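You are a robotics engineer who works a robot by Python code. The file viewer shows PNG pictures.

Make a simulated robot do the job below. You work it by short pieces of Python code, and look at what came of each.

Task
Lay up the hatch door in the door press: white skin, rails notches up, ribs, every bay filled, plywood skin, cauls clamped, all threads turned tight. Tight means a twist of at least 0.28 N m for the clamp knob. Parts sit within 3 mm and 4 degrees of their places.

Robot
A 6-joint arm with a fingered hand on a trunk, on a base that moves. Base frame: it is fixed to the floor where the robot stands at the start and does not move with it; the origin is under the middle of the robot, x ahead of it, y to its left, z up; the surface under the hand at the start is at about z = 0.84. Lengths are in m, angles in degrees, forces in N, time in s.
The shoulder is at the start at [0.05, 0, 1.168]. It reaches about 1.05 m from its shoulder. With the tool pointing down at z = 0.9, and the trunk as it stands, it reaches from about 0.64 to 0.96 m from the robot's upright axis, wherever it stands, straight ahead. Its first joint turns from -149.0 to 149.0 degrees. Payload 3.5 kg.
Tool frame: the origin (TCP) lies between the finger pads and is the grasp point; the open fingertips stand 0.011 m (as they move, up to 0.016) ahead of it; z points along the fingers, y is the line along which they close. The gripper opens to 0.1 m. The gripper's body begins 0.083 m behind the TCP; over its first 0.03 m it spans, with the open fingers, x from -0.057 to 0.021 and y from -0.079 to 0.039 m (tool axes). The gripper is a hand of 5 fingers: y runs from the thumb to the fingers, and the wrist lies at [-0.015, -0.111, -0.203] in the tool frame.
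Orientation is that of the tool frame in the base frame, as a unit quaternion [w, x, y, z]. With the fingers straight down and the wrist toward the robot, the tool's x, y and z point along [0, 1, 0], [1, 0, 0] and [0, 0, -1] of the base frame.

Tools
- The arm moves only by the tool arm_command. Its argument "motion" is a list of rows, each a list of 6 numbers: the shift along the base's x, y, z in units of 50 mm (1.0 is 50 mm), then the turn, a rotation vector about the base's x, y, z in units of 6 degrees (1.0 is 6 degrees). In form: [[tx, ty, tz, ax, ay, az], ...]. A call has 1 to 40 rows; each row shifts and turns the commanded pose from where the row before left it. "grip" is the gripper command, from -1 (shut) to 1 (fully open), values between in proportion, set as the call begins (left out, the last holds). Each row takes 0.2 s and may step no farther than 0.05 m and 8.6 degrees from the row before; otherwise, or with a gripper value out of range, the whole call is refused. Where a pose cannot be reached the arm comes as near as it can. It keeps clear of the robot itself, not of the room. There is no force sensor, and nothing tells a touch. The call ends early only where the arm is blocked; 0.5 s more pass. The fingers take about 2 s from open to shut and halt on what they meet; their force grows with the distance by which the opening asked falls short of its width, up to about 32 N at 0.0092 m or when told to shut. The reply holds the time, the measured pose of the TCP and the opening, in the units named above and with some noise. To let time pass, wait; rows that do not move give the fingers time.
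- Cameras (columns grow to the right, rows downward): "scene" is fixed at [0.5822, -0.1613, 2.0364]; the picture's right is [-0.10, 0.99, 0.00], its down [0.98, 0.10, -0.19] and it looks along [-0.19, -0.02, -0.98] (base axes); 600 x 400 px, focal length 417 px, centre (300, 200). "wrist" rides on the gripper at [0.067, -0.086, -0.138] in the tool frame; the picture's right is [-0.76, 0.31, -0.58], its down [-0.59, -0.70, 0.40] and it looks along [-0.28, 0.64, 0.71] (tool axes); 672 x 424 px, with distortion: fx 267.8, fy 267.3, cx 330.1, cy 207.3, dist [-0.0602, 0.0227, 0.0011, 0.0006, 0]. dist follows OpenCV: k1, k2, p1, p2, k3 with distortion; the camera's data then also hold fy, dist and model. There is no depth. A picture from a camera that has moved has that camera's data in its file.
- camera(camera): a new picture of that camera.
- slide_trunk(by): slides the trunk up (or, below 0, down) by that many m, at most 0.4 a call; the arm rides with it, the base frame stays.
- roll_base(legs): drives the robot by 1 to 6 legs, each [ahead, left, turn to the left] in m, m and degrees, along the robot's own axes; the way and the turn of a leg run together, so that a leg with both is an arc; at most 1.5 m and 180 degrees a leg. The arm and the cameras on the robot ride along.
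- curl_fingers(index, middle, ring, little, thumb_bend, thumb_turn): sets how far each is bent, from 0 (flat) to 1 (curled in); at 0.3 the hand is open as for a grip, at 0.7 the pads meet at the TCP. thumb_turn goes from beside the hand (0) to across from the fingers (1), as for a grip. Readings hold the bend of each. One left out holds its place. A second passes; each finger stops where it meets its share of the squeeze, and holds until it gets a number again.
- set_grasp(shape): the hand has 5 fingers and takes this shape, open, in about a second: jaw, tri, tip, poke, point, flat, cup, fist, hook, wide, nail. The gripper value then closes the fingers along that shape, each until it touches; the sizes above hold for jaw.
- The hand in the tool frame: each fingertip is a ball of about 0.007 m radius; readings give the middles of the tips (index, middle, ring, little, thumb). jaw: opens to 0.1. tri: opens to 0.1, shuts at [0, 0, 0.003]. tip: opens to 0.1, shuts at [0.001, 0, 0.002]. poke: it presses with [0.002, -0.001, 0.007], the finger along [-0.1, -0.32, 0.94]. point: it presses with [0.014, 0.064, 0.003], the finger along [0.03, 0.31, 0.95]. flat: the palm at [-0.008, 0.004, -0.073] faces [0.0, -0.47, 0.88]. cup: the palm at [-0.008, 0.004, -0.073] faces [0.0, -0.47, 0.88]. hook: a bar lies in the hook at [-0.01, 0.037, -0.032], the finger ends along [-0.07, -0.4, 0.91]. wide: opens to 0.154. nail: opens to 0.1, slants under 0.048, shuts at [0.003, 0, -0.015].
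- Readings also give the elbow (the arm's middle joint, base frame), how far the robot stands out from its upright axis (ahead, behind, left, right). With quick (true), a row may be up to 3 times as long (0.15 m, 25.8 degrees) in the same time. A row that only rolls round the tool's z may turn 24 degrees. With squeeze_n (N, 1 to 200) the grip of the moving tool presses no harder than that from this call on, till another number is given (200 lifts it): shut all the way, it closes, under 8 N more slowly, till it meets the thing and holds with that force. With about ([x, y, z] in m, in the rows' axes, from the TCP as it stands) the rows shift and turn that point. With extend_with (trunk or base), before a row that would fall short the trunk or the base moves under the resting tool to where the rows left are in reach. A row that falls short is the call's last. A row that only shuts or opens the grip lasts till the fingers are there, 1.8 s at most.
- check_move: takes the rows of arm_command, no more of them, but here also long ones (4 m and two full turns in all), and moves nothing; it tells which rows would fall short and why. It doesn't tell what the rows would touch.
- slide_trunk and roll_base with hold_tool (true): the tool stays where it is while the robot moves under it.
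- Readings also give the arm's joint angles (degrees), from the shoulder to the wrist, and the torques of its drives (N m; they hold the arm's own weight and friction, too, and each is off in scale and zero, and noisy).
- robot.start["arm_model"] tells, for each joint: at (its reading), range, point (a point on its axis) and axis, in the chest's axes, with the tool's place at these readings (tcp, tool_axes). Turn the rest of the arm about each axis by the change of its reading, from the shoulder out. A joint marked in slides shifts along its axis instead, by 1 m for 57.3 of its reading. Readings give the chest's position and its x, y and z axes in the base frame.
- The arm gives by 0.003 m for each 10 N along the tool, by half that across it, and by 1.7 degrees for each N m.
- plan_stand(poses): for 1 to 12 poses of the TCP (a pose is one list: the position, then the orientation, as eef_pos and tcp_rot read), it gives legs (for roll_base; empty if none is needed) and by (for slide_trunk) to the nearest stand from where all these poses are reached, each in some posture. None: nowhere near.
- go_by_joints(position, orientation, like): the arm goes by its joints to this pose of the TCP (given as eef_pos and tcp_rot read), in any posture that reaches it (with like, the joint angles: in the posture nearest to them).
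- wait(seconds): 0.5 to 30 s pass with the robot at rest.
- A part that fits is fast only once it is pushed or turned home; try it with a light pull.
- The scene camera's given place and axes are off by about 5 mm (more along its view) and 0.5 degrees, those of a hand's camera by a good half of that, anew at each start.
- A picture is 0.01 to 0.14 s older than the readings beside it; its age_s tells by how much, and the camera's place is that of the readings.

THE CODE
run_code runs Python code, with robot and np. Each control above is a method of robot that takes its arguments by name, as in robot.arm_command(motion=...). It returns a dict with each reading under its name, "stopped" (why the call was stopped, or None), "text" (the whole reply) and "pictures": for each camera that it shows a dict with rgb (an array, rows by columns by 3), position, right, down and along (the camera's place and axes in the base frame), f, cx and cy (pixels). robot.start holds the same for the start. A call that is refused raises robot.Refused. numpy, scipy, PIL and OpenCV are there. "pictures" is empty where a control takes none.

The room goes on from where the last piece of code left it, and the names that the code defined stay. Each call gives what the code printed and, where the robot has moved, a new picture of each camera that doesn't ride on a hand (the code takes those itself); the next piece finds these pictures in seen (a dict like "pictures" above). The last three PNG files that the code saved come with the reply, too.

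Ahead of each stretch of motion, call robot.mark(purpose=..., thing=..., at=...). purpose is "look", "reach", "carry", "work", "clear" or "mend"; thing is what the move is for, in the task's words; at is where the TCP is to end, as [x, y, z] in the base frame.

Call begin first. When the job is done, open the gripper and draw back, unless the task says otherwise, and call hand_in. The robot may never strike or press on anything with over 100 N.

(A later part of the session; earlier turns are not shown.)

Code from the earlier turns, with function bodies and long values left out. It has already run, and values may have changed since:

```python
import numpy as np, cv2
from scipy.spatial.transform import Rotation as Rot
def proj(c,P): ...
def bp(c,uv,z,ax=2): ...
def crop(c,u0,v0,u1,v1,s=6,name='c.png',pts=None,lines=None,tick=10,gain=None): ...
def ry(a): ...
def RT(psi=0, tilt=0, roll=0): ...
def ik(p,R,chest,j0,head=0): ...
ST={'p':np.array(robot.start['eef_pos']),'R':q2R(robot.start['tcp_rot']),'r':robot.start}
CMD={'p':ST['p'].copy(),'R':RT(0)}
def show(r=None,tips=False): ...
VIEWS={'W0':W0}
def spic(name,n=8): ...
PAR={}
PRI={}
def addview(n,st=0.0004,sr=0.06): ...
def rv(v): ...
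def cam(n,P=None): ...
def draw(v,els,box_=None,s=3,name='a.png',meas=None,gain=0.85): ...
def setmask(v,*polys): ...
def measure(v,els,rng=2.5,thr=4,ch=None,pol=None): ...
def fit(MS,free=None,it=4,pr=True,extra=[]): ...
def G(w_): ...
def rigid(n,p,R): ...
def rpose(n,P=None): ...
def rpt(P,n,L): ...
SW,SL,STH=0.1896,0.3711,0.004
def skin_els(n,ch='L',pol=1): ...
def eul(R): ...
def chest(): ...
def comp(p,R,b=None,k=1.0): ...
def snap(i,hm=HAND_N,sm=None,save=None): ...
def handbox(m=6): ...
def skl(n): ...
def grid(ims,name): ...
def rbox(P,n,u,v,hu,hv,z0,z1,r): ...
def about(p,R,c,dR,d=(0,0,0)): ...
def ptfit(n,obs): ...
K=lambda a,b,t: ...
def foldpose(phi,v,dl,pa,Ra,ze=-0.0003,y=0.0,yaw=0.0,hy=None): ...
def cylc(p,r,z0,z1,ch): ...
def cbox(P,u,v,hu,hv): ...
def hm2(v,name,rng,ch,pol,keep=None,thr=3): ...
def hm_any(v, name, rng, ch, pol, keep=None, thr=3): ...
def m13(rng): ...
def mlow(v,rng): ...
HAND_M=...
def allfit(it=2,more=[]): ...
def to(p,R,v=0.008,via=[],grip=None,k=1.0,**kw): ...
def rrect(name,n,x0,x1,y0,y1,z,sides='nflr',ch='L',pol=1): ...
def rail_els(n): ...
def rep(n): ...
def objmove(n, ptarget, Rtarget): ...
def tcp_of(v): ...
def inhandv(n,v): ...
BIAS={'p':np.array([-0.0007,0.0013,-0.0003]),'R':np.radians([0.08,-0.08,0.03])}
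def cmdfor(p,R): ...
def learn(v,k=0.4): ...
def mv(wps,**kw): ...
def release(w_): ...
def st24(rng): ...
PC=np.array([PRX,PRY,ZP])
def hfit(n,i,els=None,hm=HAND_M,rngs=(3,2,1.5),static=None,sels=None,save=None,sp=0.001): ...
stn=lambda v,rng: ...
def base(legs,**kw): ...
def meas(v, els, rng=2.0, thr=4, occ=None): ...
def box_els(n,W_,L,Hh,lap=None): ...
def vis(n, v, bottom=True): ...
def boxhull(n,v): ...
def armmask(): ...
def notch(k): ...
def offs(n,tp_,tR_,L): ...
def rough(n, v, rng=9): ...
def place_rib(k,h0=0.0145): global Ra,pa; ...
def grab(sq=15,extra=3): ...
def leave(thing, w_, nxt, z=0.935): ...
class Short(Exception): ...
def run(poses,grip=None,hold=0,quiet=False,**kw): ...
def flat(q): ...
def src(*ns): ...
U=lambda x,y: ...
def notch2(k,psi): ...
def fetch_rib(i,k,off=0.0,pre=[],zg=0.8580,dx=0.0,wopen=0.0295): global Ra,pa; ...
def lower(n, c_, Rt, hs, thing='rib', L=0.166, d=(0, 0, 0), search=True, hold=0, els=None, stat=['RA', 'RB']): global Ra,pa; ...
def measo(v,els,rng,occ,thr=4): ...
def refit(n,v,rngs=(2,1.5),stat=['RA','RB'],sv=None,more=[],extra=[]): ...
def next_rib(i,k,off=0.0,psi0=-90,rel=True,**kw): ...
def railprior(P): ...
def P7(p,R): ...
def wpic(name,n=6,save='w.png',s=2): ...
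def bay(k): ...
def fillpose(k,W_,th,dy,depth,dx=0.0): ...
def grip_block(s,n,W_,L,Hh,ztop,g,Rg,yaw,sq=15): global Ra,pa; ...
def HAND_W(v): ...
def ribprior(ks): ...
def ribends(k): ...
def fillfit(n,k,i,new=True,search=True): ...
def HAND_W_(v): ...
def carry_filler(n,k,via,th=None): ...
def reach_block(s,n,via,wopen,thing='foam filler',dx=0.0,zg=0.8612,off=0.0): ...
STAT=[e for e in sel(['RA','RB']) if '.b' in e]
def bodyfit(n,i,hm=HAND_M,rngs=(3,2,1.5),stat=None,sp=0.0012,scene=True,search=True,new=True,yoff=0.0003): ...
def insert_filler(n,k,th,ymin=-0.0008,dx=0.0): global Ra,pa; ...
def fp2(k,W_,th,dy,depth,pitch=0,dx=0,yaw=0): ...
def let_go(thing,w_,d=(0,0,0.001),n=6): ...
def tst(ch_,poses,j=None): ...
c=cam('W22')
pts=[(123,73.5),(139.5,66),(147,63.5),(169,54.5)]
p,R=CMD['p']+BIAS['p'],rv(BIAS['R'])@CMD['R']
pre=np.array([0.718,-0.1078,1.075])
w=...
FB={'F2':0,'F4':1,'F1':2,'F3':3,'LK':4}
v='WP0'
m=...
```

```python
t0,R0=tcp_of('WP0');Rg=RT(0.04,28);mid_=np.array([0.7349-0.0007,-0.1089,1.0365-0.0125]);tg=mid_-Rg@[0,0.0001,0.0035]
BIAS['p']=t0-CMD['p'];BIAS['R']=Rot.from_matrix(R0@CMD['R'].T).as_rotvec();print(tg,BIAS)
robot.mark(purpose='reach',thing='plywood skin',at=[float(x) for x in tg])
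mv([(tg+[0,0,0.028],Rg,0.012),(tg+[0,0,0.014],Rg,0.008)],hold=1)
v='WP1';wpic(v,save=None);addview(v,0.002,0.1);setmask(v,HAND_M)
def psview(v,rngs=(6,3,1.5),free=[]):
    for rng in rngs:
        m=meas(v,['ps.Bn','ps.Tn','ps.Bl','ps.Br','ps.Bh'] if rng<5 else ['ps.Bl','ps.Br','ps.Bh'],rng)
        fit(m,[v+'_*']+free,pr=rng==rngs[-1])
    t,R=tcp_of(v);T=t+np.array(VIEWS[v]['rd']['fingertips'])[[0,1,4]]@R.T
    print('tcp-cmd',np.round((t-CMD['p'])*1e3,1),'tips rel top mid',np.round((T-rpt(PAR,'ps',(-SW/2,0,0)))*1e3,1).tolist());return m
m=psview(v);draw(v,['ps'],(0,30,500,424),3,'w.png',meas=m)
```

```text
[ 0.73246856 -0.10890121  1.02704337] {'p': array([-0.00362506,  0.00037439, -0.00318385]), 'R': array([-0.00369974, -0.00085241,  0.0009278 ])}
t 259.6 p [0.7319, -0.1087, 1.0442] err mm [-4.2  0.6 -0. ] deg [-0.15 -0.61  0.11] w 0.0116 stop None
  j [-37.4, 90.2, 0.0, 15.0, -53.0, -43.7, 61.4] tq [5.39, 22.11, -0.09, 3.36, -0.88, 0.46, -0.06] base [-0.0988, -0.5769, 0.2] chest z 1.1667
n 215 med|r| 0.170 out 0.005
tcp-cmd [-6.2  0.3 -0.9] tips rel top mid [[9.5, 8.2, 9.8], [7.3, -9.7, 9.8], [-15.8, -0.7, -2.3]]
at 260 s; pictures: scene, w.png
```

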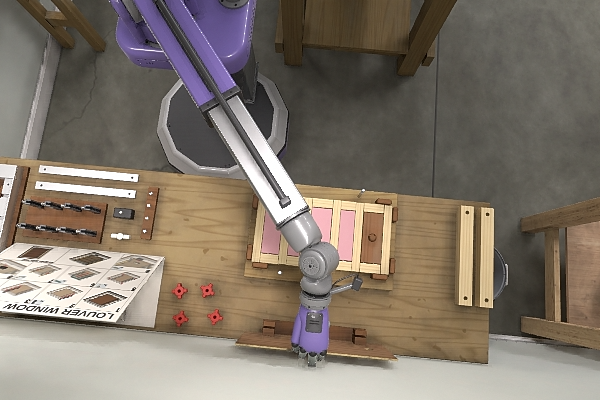

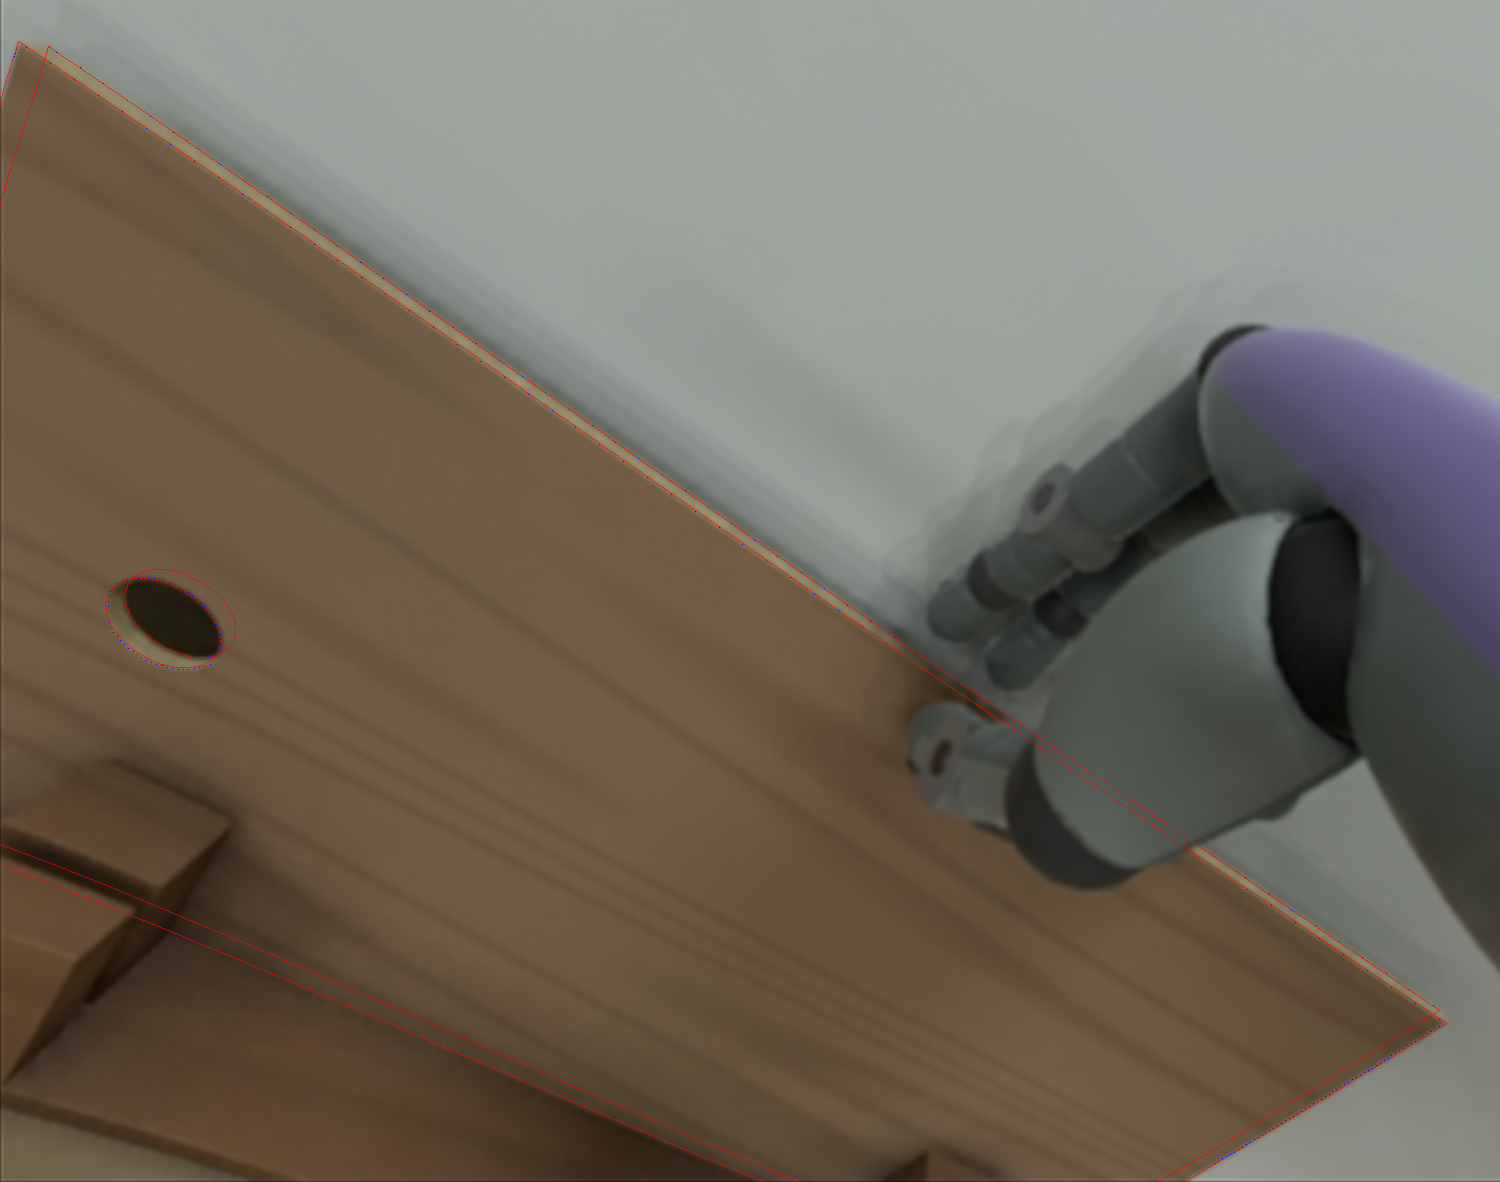

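```python
print(VIEWS['WP1']['rd']['fingertips'])
BIAS['p']=np.array([-0.003,0.0004,-0.0015]);top=rpt(PAR,'ps',(-SW/2,0,0));FT=np.array([0,0.0139,0.004])
def ftpose(dx,dz,tilt):
    R=RT(0.04,tilt);return np.array([top[0]+dx,-0.1089,top[2]+dz])-R@FT,R
robot.mark(purpose='reach',thing='plywood skin',at=[float(x) for x in ftpose(0.006,-0.007,31)[0]])
mv([ftpose(0.0095,0.009,35)+(0.008,),ftpose(0.0105,0.001,36)+(0.005,)],hold=1)
v='WP2';wpic(v,save=None);addview(v,0.002,0.1);setmask(v,HAND_M);print(ST['r']['fingertips'])
m=psview(v);draw(v,['ps'],(0,30,500,424),3,'w.png',meas=m)
```

```text
[[0.0089, 0.0142, 0.0043], [-0.009, 0.0122, 0.0032], [-0.0236, -0.0172, -0.0414], [-0.0331, -0.0163, -0.0486], [0.0, -0.0138, 0.0028]]
t 261.4 p [0.7335, -0.1093, 1.0339] err mm [-1.3  0.  -0.1] deg [-0.39 -0.12  0.04] w 0.0126 stop None
  j [-38.0, 87.2, 0.0, 14.4, -66.7, -39.9, 73.4] tq [2.41, 24.1, 0.06, -0.81, -0.78, 0.44, -0.05] base [-0.0988, -0.577, 0.2] chest z 1.1671
[[0.0089, 0.0142, 0.0043], [-0.0081, 0.0141, 0.0038], [-0.0236, -0.0172, -0.0414], [-0.0331, -0.0163, -0.0486], [0.0, -0.0138, 0.0028]]
n 206 med|r| 0.143 out 0.015
tcp-cmd [-2.6 -0.9 -2.5] tips rel top mid [[11.2, 7.0, -0.1], [10.9, -10.0, 0.2], [-12.3, -2.1, -15.3]]
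at 262 s; pictures: scene, w.png
```

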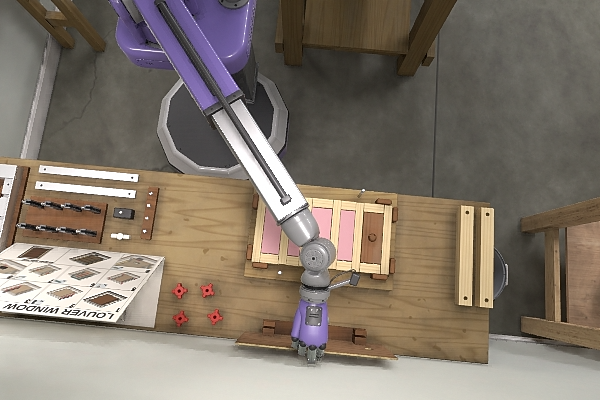

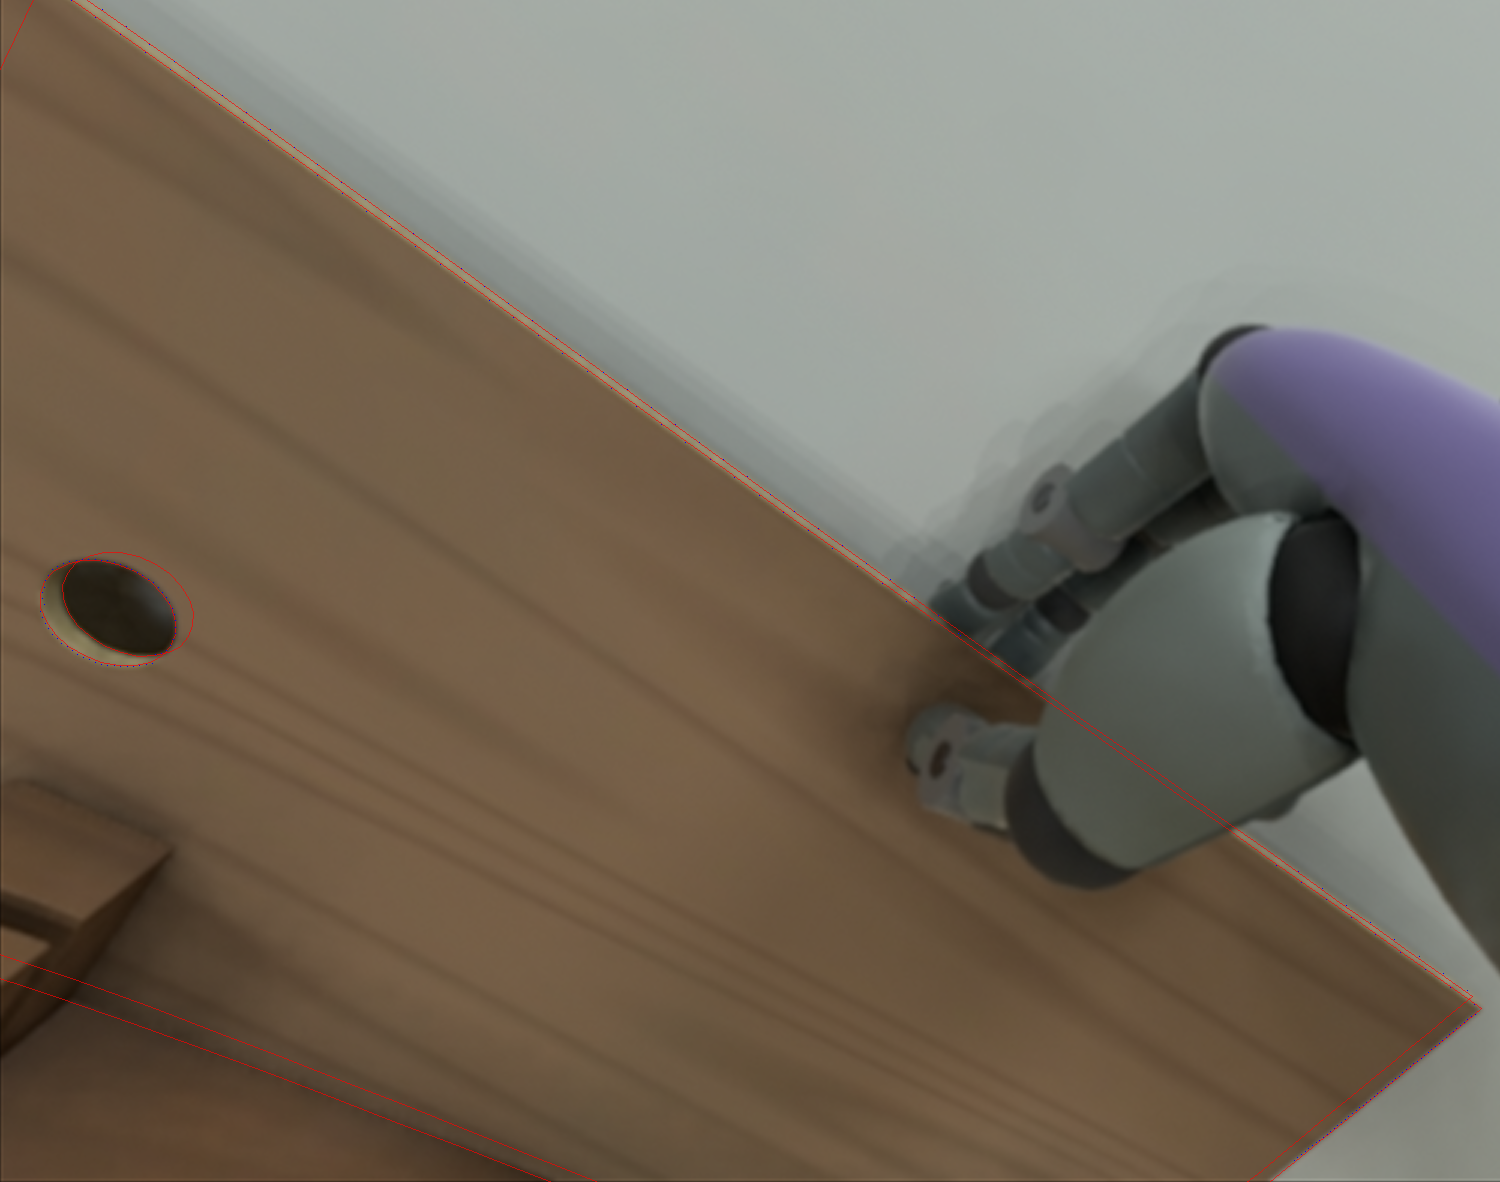

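```python
BIAS['p']=np.array([-0.0027,-0.0004,-0.0020])
def pinch(x,z,tilt,y=-0.1089):
    R=RT(0.04,tilt);return np.array([x,y,z])-R@[0,0,0.003],R
ZG=top[2]-0.0128
mv([ftpose(0.0102,-0.003,35.5)+(0.004,),pinch(0.7306,ZG,31.5)+(0.004,)],hold=0)
robot.mark(purpose='reach',thing='plywood skin',at=[float(x) for x in pinch(0.7306,ZG,31.5)[0]])
grab(200,extra=5);show(tips=True)
v='WP3';wpic(v,save=None);addview(v,0.0007,0.1);setmask(v,HAND_M)
tp=CMD['p']+BIAS['p'];t0=tcp_of(v)[0]
for j in range(3): PAR[v+'_t%d'%j]=(tp-t0)[j];PRI[v+'_t%d'%j]=((tp-t0)[j],0.001)
keep=rpose('ps');rigid('ps',np.array([0.7308,keep[0][1],keep[0][2]]),ry(90))
m=psview(v,free=['ps_p0','ps_q1','ps_q2']);draw(v,['ps'],(0,30,500,424),3,'w.png',meas=m);print(rpose('ps')[0],eul(rpose('ps')[1]@ry(-90)))
```

```text
t 262.6 p [0.7296, -0.1099, 1.0272] err mm [-2.1 -1.4 -1. ] deg [-0.29  0.04 -0.01] w 0.0126 stop None
  j [-37.9, 88.2, 0.0, 14.6, -59.0, -41.8, 67.1] tq [2.09, 24.16, 0.08, -0.86, -0.67, 0.5, -0.11] base [-0.0988, -0.577, 0.2] chest z 1.1671
grab t 264.5 w 0.0035 tips [[0.0078, 0.0087, 0.0029], [-0.009, 0.0062, 0.0026], [-0.0001, -0.0072, 0.0023]] bend [0.69, 0.7, 1.0, 1.0, 0.69, 1.0]
t 264.5 p [0.7298, -0.1077, 1.0271] err mm [-1.9  0.8 -1.1] deg [-0.19  0.61 -0.06] w 0.0035 stop None
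  j [-37.9, 88.3, 0.0, 14.6, -58.0, -42.0, 66.4] tq [3.52, 26.56, 0.07, 0.12, -1.61, 0.81, -0.02] base [-0.0988, -0.577, 0.2] chest z 1.1671
  tips [[0.0078, 0.0087, 0.0029], [-0.009, 0.0062, 0.0026], [-0.0222, -0.0193, -0.0521], [-0.0318, -0.0176, -0.0618], [-0.0001, -0.0072, 0.0023]] bend [0.69, 0.7, 1.0, 1.0, 0.69, 1.0]
n 220 med|r| 0.119 out 0.005
tcp-cmd [-2.7  0.7 -3. ] tips rel top mid [[7.6, 8.3, -9.3], [5.3, -8.5, -10.3], [-6.4, 0.3, -16.9]]
[ 0.7326276  -0.10824583  0.9417    ] [ 0.   -1.34 -0.02]
at 265 s; pictures: scene, w.png
```

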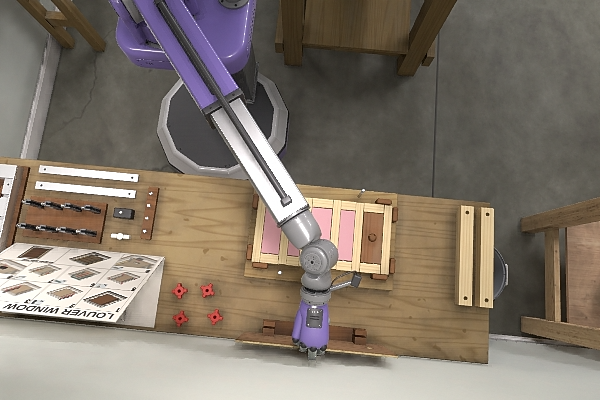

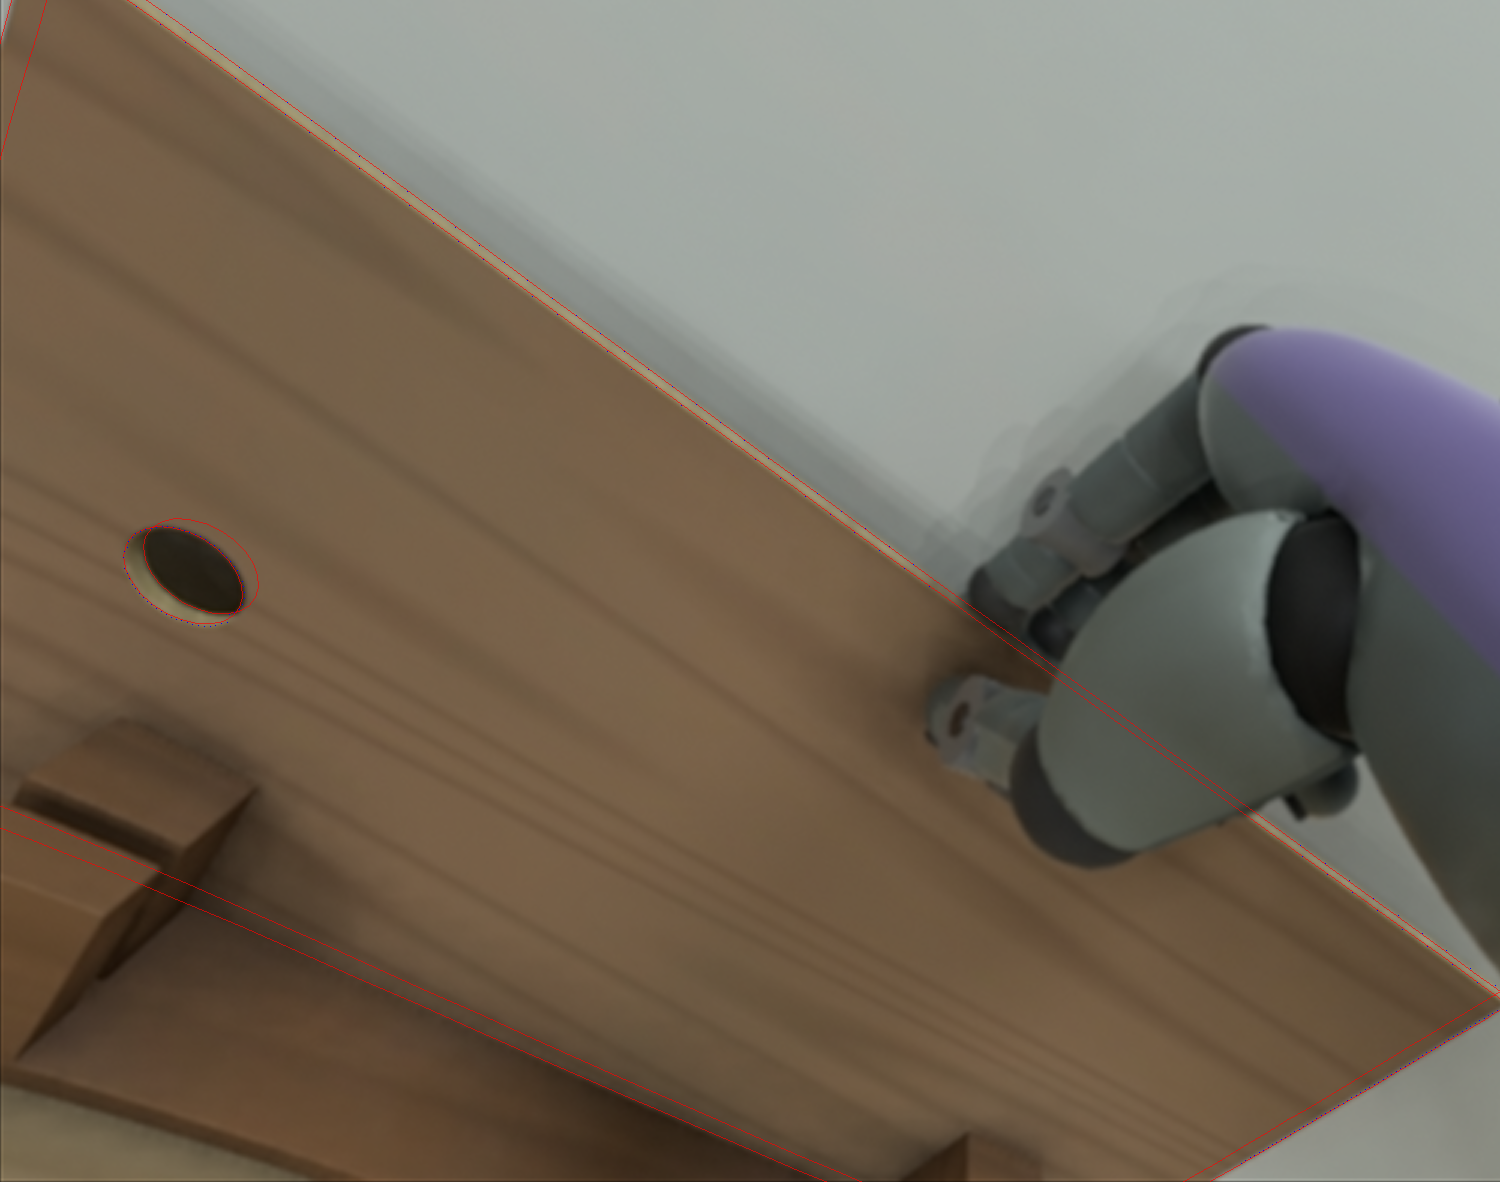

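```python
robot.mark(purpose='carry',thing='plywood skin',at=[0.49,-0.1075,1.07])
mv([pinch(0.7300,ZG+0.008,30)+(0.005,),pinch(0.7288,ZG+0.020,28)+(0.008,),pinch(0.7252,ZG+0.033,24.5)+(0.008,),pinch(0.718,ZG+0.042,17.5)+(0.010,),pinch(0.707,ZG+0.053,10)+(0.012,),pinch(0.692,ZG+0.08,6)+(0.018,),pinch(0.655,ZG+0.118,6)+(0.025,)],hold=1)
show(tips=True)
v='WP4';wpic(v,save='w.png');addview(v,0.0007,0.1);setmask(v,HAND_M);spic('SP4');setmask('SP4',*armmask())
```

```text
t 267.6 p [0.6542, -0.11, 1.1453] err mm [-3.2 -1.5 -1.4] deg [-0.14 -0.13  0.1 ] w 0.0001 stop None
  j [-38.1, 103.1, 0.0, 15.3, -26.8, -68.9, 40.1] tq [2.74, 23.4, -0.04, 4.64, -0.43, 0.75, -0.08] base [-0.0988, -0.577, 0.2] chest z 1.1671
t 267.6 p [0.6542, -0.11, 1.1453] err mm [-3.2 -1.5 -1.4] deg [-0.14 -0.13  0.1 ] w 0.0001 stop None
  j [-38.1, 103.1, 0.0, 15.3, -26.8, -68.9, 40.1] tq [2.74, 23.4, -0.04, 4.64, -0.43, 0.75, -0.08] base [-0.0988, -0.577, 0.2] chest z 1.1671
  tips [[0.0088, 0.0077, 0.0023], [-0.0097, -0.0047, -0.001], [-0.0229, -0.0184, -0.0551], [-0.0318, -0.0163, -0.0632], [0.0002, 0.0093, -0.0035]] bend [0.69, 0.75, 1.0, 1.0, 0.8, 1.0]
at 268 s; pictures: scene, w.png
```

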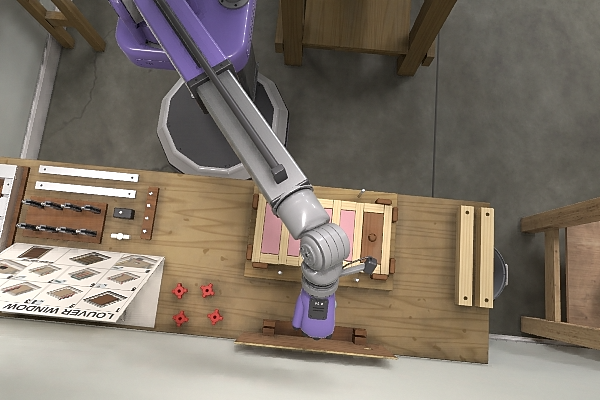

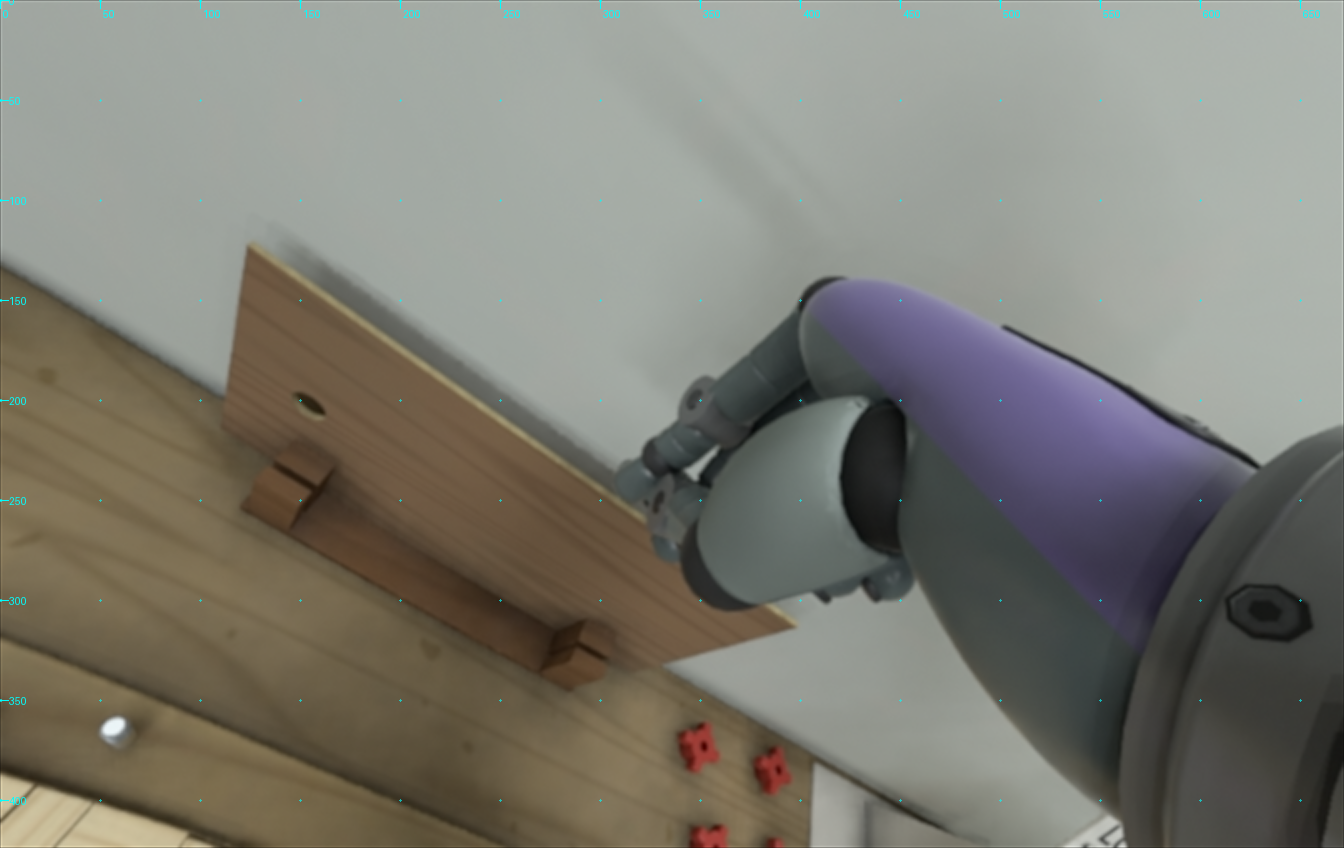

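```python
v='WP4';rigid('ps',np.array([0.733,-0.1082,1.0365-SW/2]),ry(90))
for rng in(5,3,1.5):
    m=meas(v,['ps.Bn','ps.Tn','ps.Bl','ps.Br','ps.Bh'] if rng<4 else ['ps.Bl','ps.Br','ps.Bh'],rng)+meas('SP4',['ps.Bn','ps.Tn'],1.0)
    fit(m,['ps_p0','ps_p1','ps_q1','ps_q2',v+'_*'])
top=rpt(PAR,'ps',(-SW/2,0,0));print(rpose('ps')[0],eul(rpose('ps')[1]@ry(-90)),'top',top,np.round((tcp_of(v)[0]-CMD['p'])*1e3,1))
YP=top[1]-0.0007
def ftpose(dx,dz,tilt):
    R=RT(0.04,tilt);return np.array([top[0]+dx,YP,top[2]+dz])-R@FT,R
robot.mark(purpose='mend',thing='plywood skin',at=[float(x) for x in ftpose(0.0105,-0.009,35)[0]])
mv([ftpose(-0.015,0.06,28)+(0.03,),ftpose(0.007,0.028,36)+(0.02,),ftpose(0.0102,0.0095,36.5)+(0.008,)],grip=G(0.013),wv=8,hold=1)
v='WP5';wpic(v,save=None);addview(v,0.002,0.1);setmask(v,HAND_M);print(ST['r']['fingertips'])
m=psview(v);draw(v,['ps'],(0,30,500,424),3,'w.png',meas=m)
```

```text
n 198 med|r| 0.313 out 0.182
n 282 med|r| 0.174 out 0.067
n 286 med|r| 0.163 out 0.0
[ 0.73133523 -0.10925365  0.9417    ] [-0.    0.16 -0.01] top [ 0.73159493 -0.10925367  1.03649964] [-4.8 -1.5 -1.7]
t 269.6 p [0.7296, -0.1103, 1.0423] err mm [-1.3 -0.7 -0.6] deg [-0.13  0.02  0.29] w 0.0147 stop None
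  j [-38.2, 87.8, 0.0, 14.1, -66.6, -40.0, 73.2] tq [2.38, 23.72, -0.1, -0.69, -0.75, 0.4, -0.01] base [-0.0988, -0.577, 0.2] chest z 1.1671
[[0.0094, 0.0133, 0.0037], [-0.0097, 0.0137, 0.004], [-0.0229, -0.016, -0.0408], [-0.0337, -0.0162, -0.0486], [-0.0002, -0.0147, 0.0032]]
n 175 med|r| 0.089 out 0.029
tcp-cmd [-5.  -0.9 -2.5] tips rel top mid [[7.2, 8.3, 8.9], [7.8, -10.8, 8.8], [-15.6, -1.4, -7.4]]
at 270 s; pictures: scene, w.png
```

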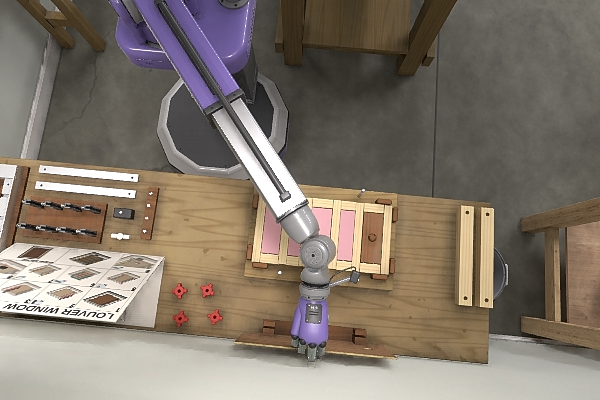

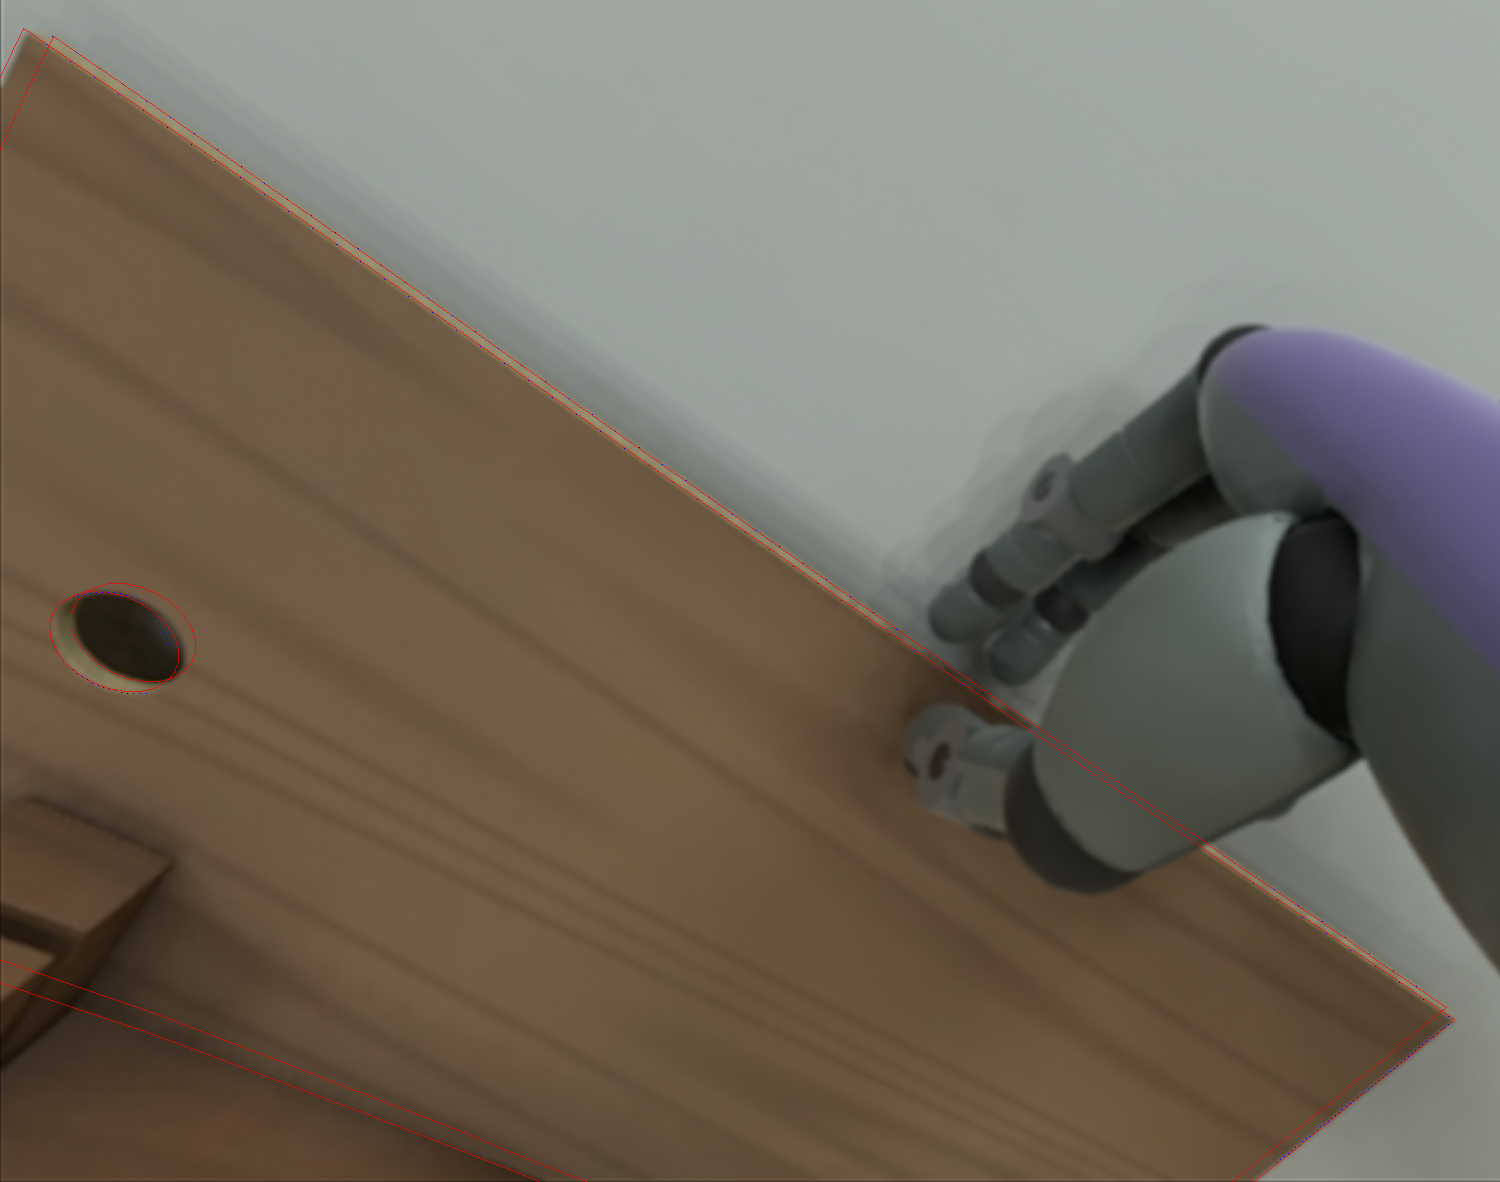

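```python
v='WP5'
for j in range(3): PAR[v+'_t%d'%j]=0
PAR[v+'_t1']=0.001
m=psview(v,rngs=(8,4,2,1.5),free=['ps_q1']);draw(v,['ps'],(0,30,500,424),2,'a.png',meas=m);print(eul(rpose('ps')[1]@ry(-90)),rpt(PAR,'ps',(-SW/2,0,0)))
for x in m: print(x['e'],len(x['r']),np.round(np.median(np.abs(x['r'])),2),end=' | ')
```

```text
n 203 med|r| 0.114 out 0.005
tcp-cmd [-5.5 -0.3 -2.6] tips rel top mid [[7.3, 8.8, 8.8], [7.8, -10.3, 8.8], [-15.5, -0.9, -7.4]]
[ 0.   -0.14 -0.01] [ 0.73110043 -0.10925363  1.03649971]
ps.Tn 45 0.27 | ps.Bn 48 0.04 | ps.Br 48 0.08 | ps.Bl 3 0.09 | ps.Bh 59 0.39 |
at 270 s; pictures: a.png
```

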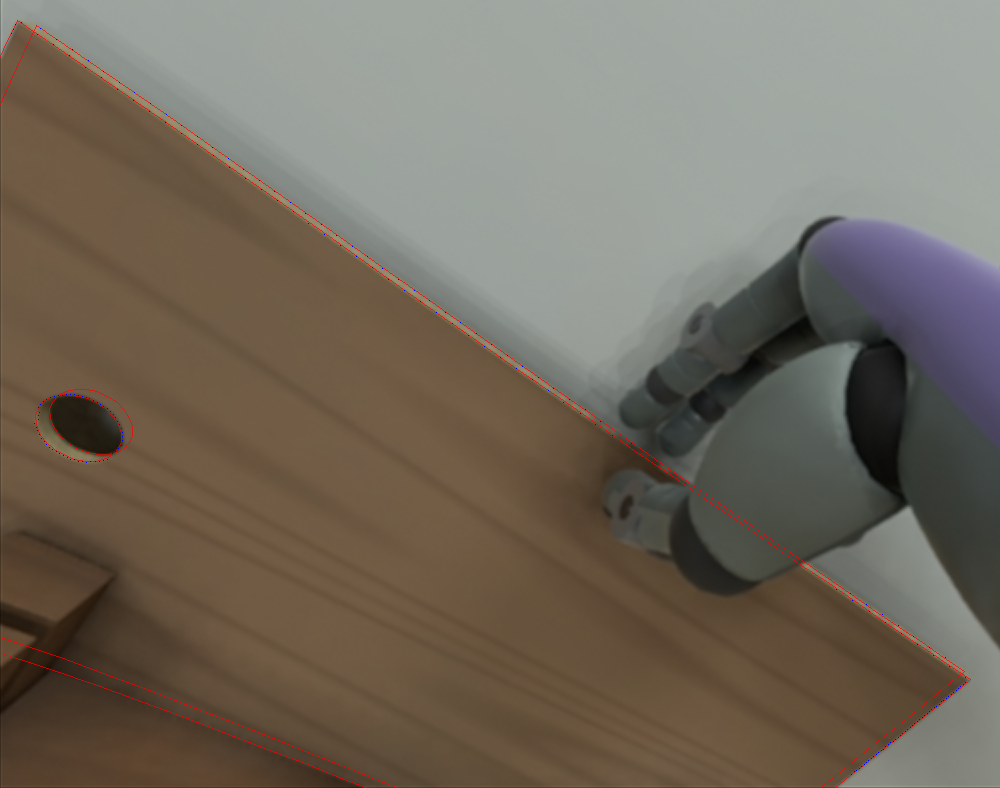

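```python
spic('SP5')
grid([[crop(VIEWS[v],228,312,288,362,s=8,name=None),crop(VIEWS[v],345,320,405,370,s=8,name=None)] for v in('SrF1','SP4','SP5')],'a.png')
from scipy.ndimage import map_coordinates
for v in('S0','SrF1','SP0','SP4','SP5'):
    im=VIEWS[v]['rgb'];o=[]
    for y in(-0.27,-0.2,-0.02,0.05):
        xs=np.arange(0.715,0.75,0.0002);pr=np.mean([map_coordinates(np.asarray(im,float)[...,1],proj(cam('S0'),np.c_[xs,np.full(len(xs),y+d),np.full(len(xs),1.0365)]).T[::-1],order=3) for d in np.linspace(-0.015,0.015,15)],0)
        w_=np.clip(pr-(pr.max()-35),0,None);o.append(round(float((w_*xs).sum()/w_.sum()*1e3),1))
    print(v,o)
```

```text
S0 [734.9, 734.7, 734.6, 735.6]
SrF1 [738.6, 738.5, 738.4, 738.4]
SP0 [738.5, 738.5, 738.4, 738.4]
SP4 [735.0, 735.2, 735.0, 735.7]
SP5 [735.1, 735.1, 735.1, 735.4]
at 270 s; pictures: a.png
```

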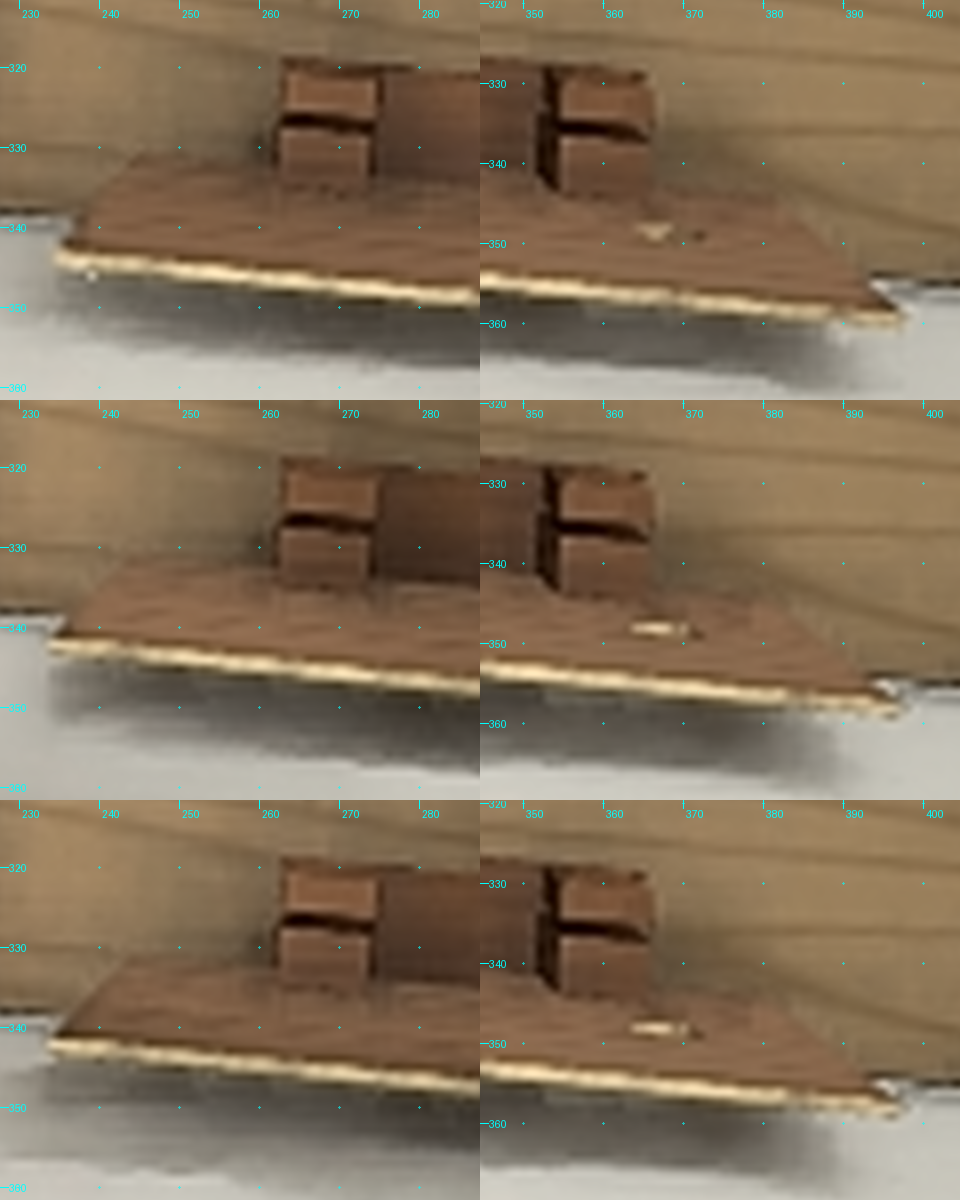

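```python
rigid('ps',np.array([0.7351,-0.1093,1.0365-SW/2]),ry(90));top=rpt(PAR,'ps',(-SW/2,0,0));YP=top[1]-0.0007
BIAS['p']=np.array([-0.0015,-0.0003,-0.0024]);ZG=top[2]-0.0145
def pinch(x,z,tilt):
    R=RT(0.0,tilt);return np.array([x,YP,z])-R@[0,0,0.003],R
robot.mark(purpose='mend',thing='plywood skin',at=[float(x) for x in pinch(0.7346,ZG,34)[0]])
mv([ftpose(0.0105,0.0075,36.5)+(0.004,),ftpose(0.0108,-0.001,36)+(0.005,),pinch(0.7346,ZG,34)+(0.005,)],hold=0);print(ST['r']['fingertips'])
grab(200,extra=5);show(tips=True)
robot.mark(purpose='carry',thing='plywood skin',at=[0.49,-0.1075,1.07])
mv([pinch(0.7344,ZG+0.022,31)+(0.0055,)],hold=0);show(tips=True)
def pshand(v,rngs=(6,3,1.5),sp=0.001,els=['ps.Bn','ps.Tn','ps.Bl','ps.Br','ps.Bh'],extra=[],pre=None):
    for rng in rngs:
        m=meas(v,els if rng<5 else [e for e in els if e not in('ps.Tn',)],rng)
        fit(m,['ps_*'],pr=rng==rngs[-1],extra=extra)
    p,R=rpose('ps');t,Rt=tcp_of(v);T=t+np.array(VIEWS[v]['rd']['fingertips'])[[0,1,4]]@Rt.T
    print('rpy',eul(R@ry(-90)),'tips in skin (depth,y,n)',np.round(((T-p)@R+[SW/2,0,0])*1e3,1).tolist(),'top',np.round(rpt(PAR,'ps',(-SW/2,0,0)),4));return m
v='WP6';wpic(v,save=None);addview(v,0.001,0.1);setmask(v,HAND_M)
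rigid('ps',np.array([0.7348,-0.1093,1.0365-SW/2+0.020]),ry(90))
m=pshand(v,(9,5,3,1.5));draw(v,['ps'],(0,30,520,424),2,'w.png',meas=m)
```

```text
t 270.9 p [0.7326, -0.1104, 1.0247] err mm [-1.8 -0.7 -2.2] deg [-0.41 -0.1   0.16] w 0.0148 stop None
  j [-37.9, 87.3, 0.0, 14.4, -63.5, -40.3, 70.8] tq [2.26, 23.19, 0.15, -0.76, -0.87, 0.46, 0.01] base [-0.0988, -0.577, 0.2] chest z 1.1671
[[0.0094, 0.0133, 0.0037], [-0.0097, 0.0137, 0.004], [-0.0229, -0.016, -0.0408], [-0.0337, -0.0162, -0.0486], [-0.0002, -0.0147, 0.0032]]
grab t 272.9 w 0.0 tips [[0.0116, 0.0106, 0.0026], [-0.0091, 0.0072, 0.004], [0.0002, -0.0062, 0.0018]] bend [0.67, 0.7, 1.0, 1.0, 0.69, 1.0]
t 272.9 p [0.7317, -0.11, 1.0255] err mm [-2.7 -0.3 -1.4] deg [-0.11  0.67  0.  ] w 0.0 stop None
  j [-37.8, 87.5, 0.0, 14.5, -62.2, -40.7, 70.0] tq [3.56, 24.82, 0.13, 0.44, -1.3, 0.4, -0.12] base [-0.0988, -0.5769, 0.2] chest z 1.1671
  tips [[0.0116, 0.0106, 0.0026], [-0.0091, 0.0072, 0.004], [-0.0226, -0.0203, -0.0525], [-0.0317, -0.0177, -0.0624], [0.0002, -0.0062, 0.0018]] bend [0.67, 0.7, 1.0, 1.0, 0.69, 1.0]
t 274.3 p [0.7328, -0.1103, 1.0463] err mm [-1.6 -0.6 -2.7] deg [-0.28  0.44 -0.3 ] w 0.0 stop None
  j [-37.6, 90.0, 0.0, 14.7, -56.1, -43.1, 64.0] tq [3.22, 26.34, 0.24, 0.68, -1.53, 1.07, -0.01] base [-0.0988, -0.577, 0.2] chest z 1.1671
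t 274.3 p [0.7328, -0.1103, 1.0463] err mm [-1.6 -0.6 -2.7] deg [-0.28  0.44 -0.3 ] w 0.0 stop None
  j [-37.6, 90.0, 0.0, 14.7, -56.1, -43.1, 64.0] tq [3.22, 26.34, 0.24, 0.68, -1.53, 1.07, -0.01] base [-0.0988, -0.577, 0.2] chest z 1.1671
  tips [[0.0106, 0.0094, 0.0029], [-0.0091, 0.0064, 0.0039], [-0.022, -0.019, -0.0555], [-0.0315, -0.0172, -0.0636], [0.001, -0.007, 0.0016]] bend [0.67, 0.7, 1.0, 1.0, 0.69, 1.0]
n 208 med|r| 0.134 out 0.005
rpy [-0.91 -0.17 -0.07] tips in skin (depth,y,n) [[8.8, 10.2, 7.3], [11.5, -9.5, 5.2], [16.2, 0.7, -7.5]] top [ 0.7347 -0.1087  1.0588]
at 274 s; pictures: scene, w.png
```

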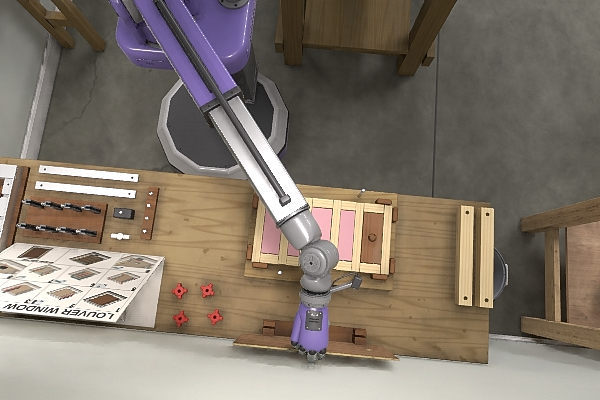

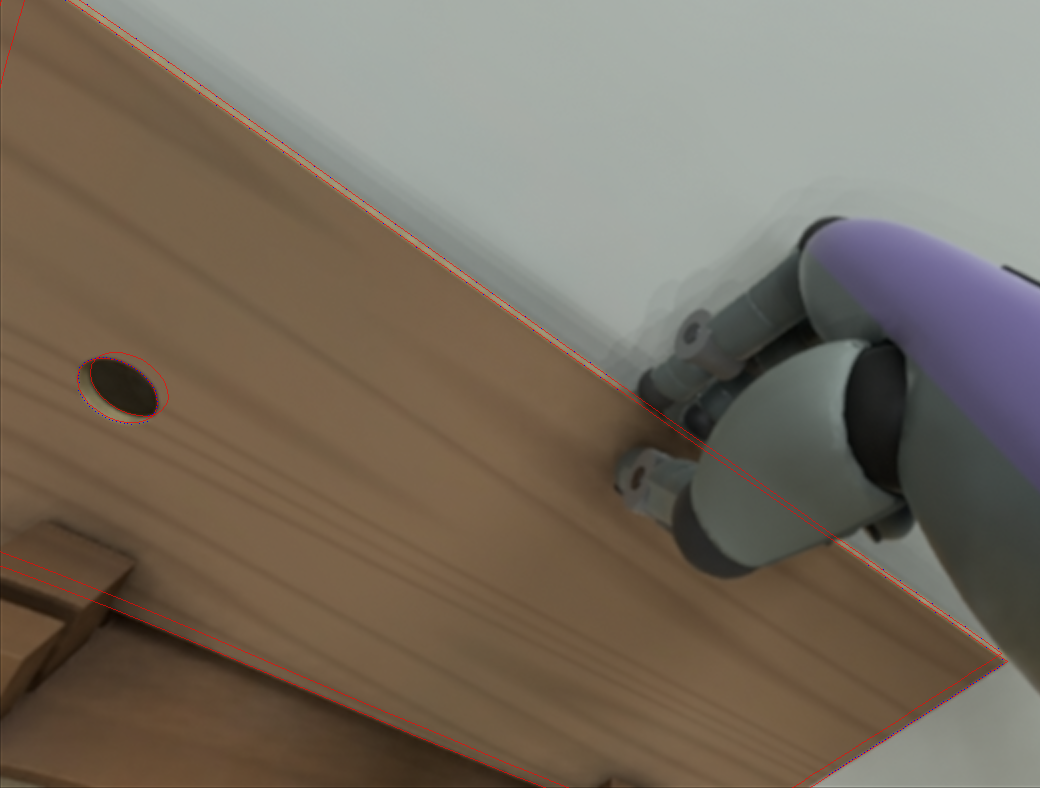

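```python
mv([pinch(0.7325,ZG+0.034,28.5)+(0.0055,),pinch(0.7295,ZG+0.044,25.5)+(0.0055,),pinch(0.7235,ZG+0.054,20)+(0.007,),pinch(0.712,ZG+0.066,12)+(0.009,),pinch(0.692,ZG+0.088,7)+(0.015,)],hold=1);show(tips=True)
v='WP7';wpic(v,save='a.png');addview(v,0.001,0.1);setmask(v,HAND_M)
def psguess(v,depth=0.012,lean=5):
    t,Rt=tcp_of(v);pin=t+Rt@[0,0,0.0025];R=ry(90-lean);rigid('ps',pin+R@[SW/2-depth,0,0],R)
psguess(v,0.012,5);m=pshand(v,(12,6,3,1.5));draw(v,['ps'],(0,30,520,424),2,'w.png',meas=m)
```

```text
t 276.7 p [0.6919, -0.1101, 1.1127] err mm [-1.2 -0.4 -2.7] deg [-0.23 -0.19  0.3 ] w 0.0 stop None
  j [-36.5, 100.2, 0.0, 16.4, -27.1, -64.9, 40.2] tq [2.56, 26.14, 0.11, 3.99, -0.59, 0.99, -0.06] base [-0.0988, -0.577, 0.2] chest z 1.167
t 276.7 p [0.6919, -0.1101, 1.1127] err mm [-1.2 -0.4 -2.7] deg [-0.23 -0.19  0.3 ] w 0.0 stop None
  j [-36.5, 100.2, 0.0, 16.4, -27.1, -64.9, 40.2] tq [2.56, 26.14, 0.11, 3.99, -0.59, 0.99, -0.06] base [-0.0988, -0.577, 0.2] chest z 1.167
  tips [[0.0107, 0.0058, 0.002], [-0.009, 0.002, 0.0008], [-0.022, -0.019, -0.0555], [-0.0315, -0.0172, -0.0636], [0.0064, -0.0062, 0.0024]] bend [0.71, 0.73, 1.0, 1.0, 0.7, 0.99]
n 19 med|r| 0.384 out 0.105
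rpy [  4.2  -17.18   4.01] tips in skin (depth,y,n) [[54.9, 22.0, 22.4], [51.3, 2.8, 17.6], [52.9, 18.6, 10.2]] top [ 0.6628 -0.1273  1.1553]
at 277 s; pictures: scene, a.png, w.png
```

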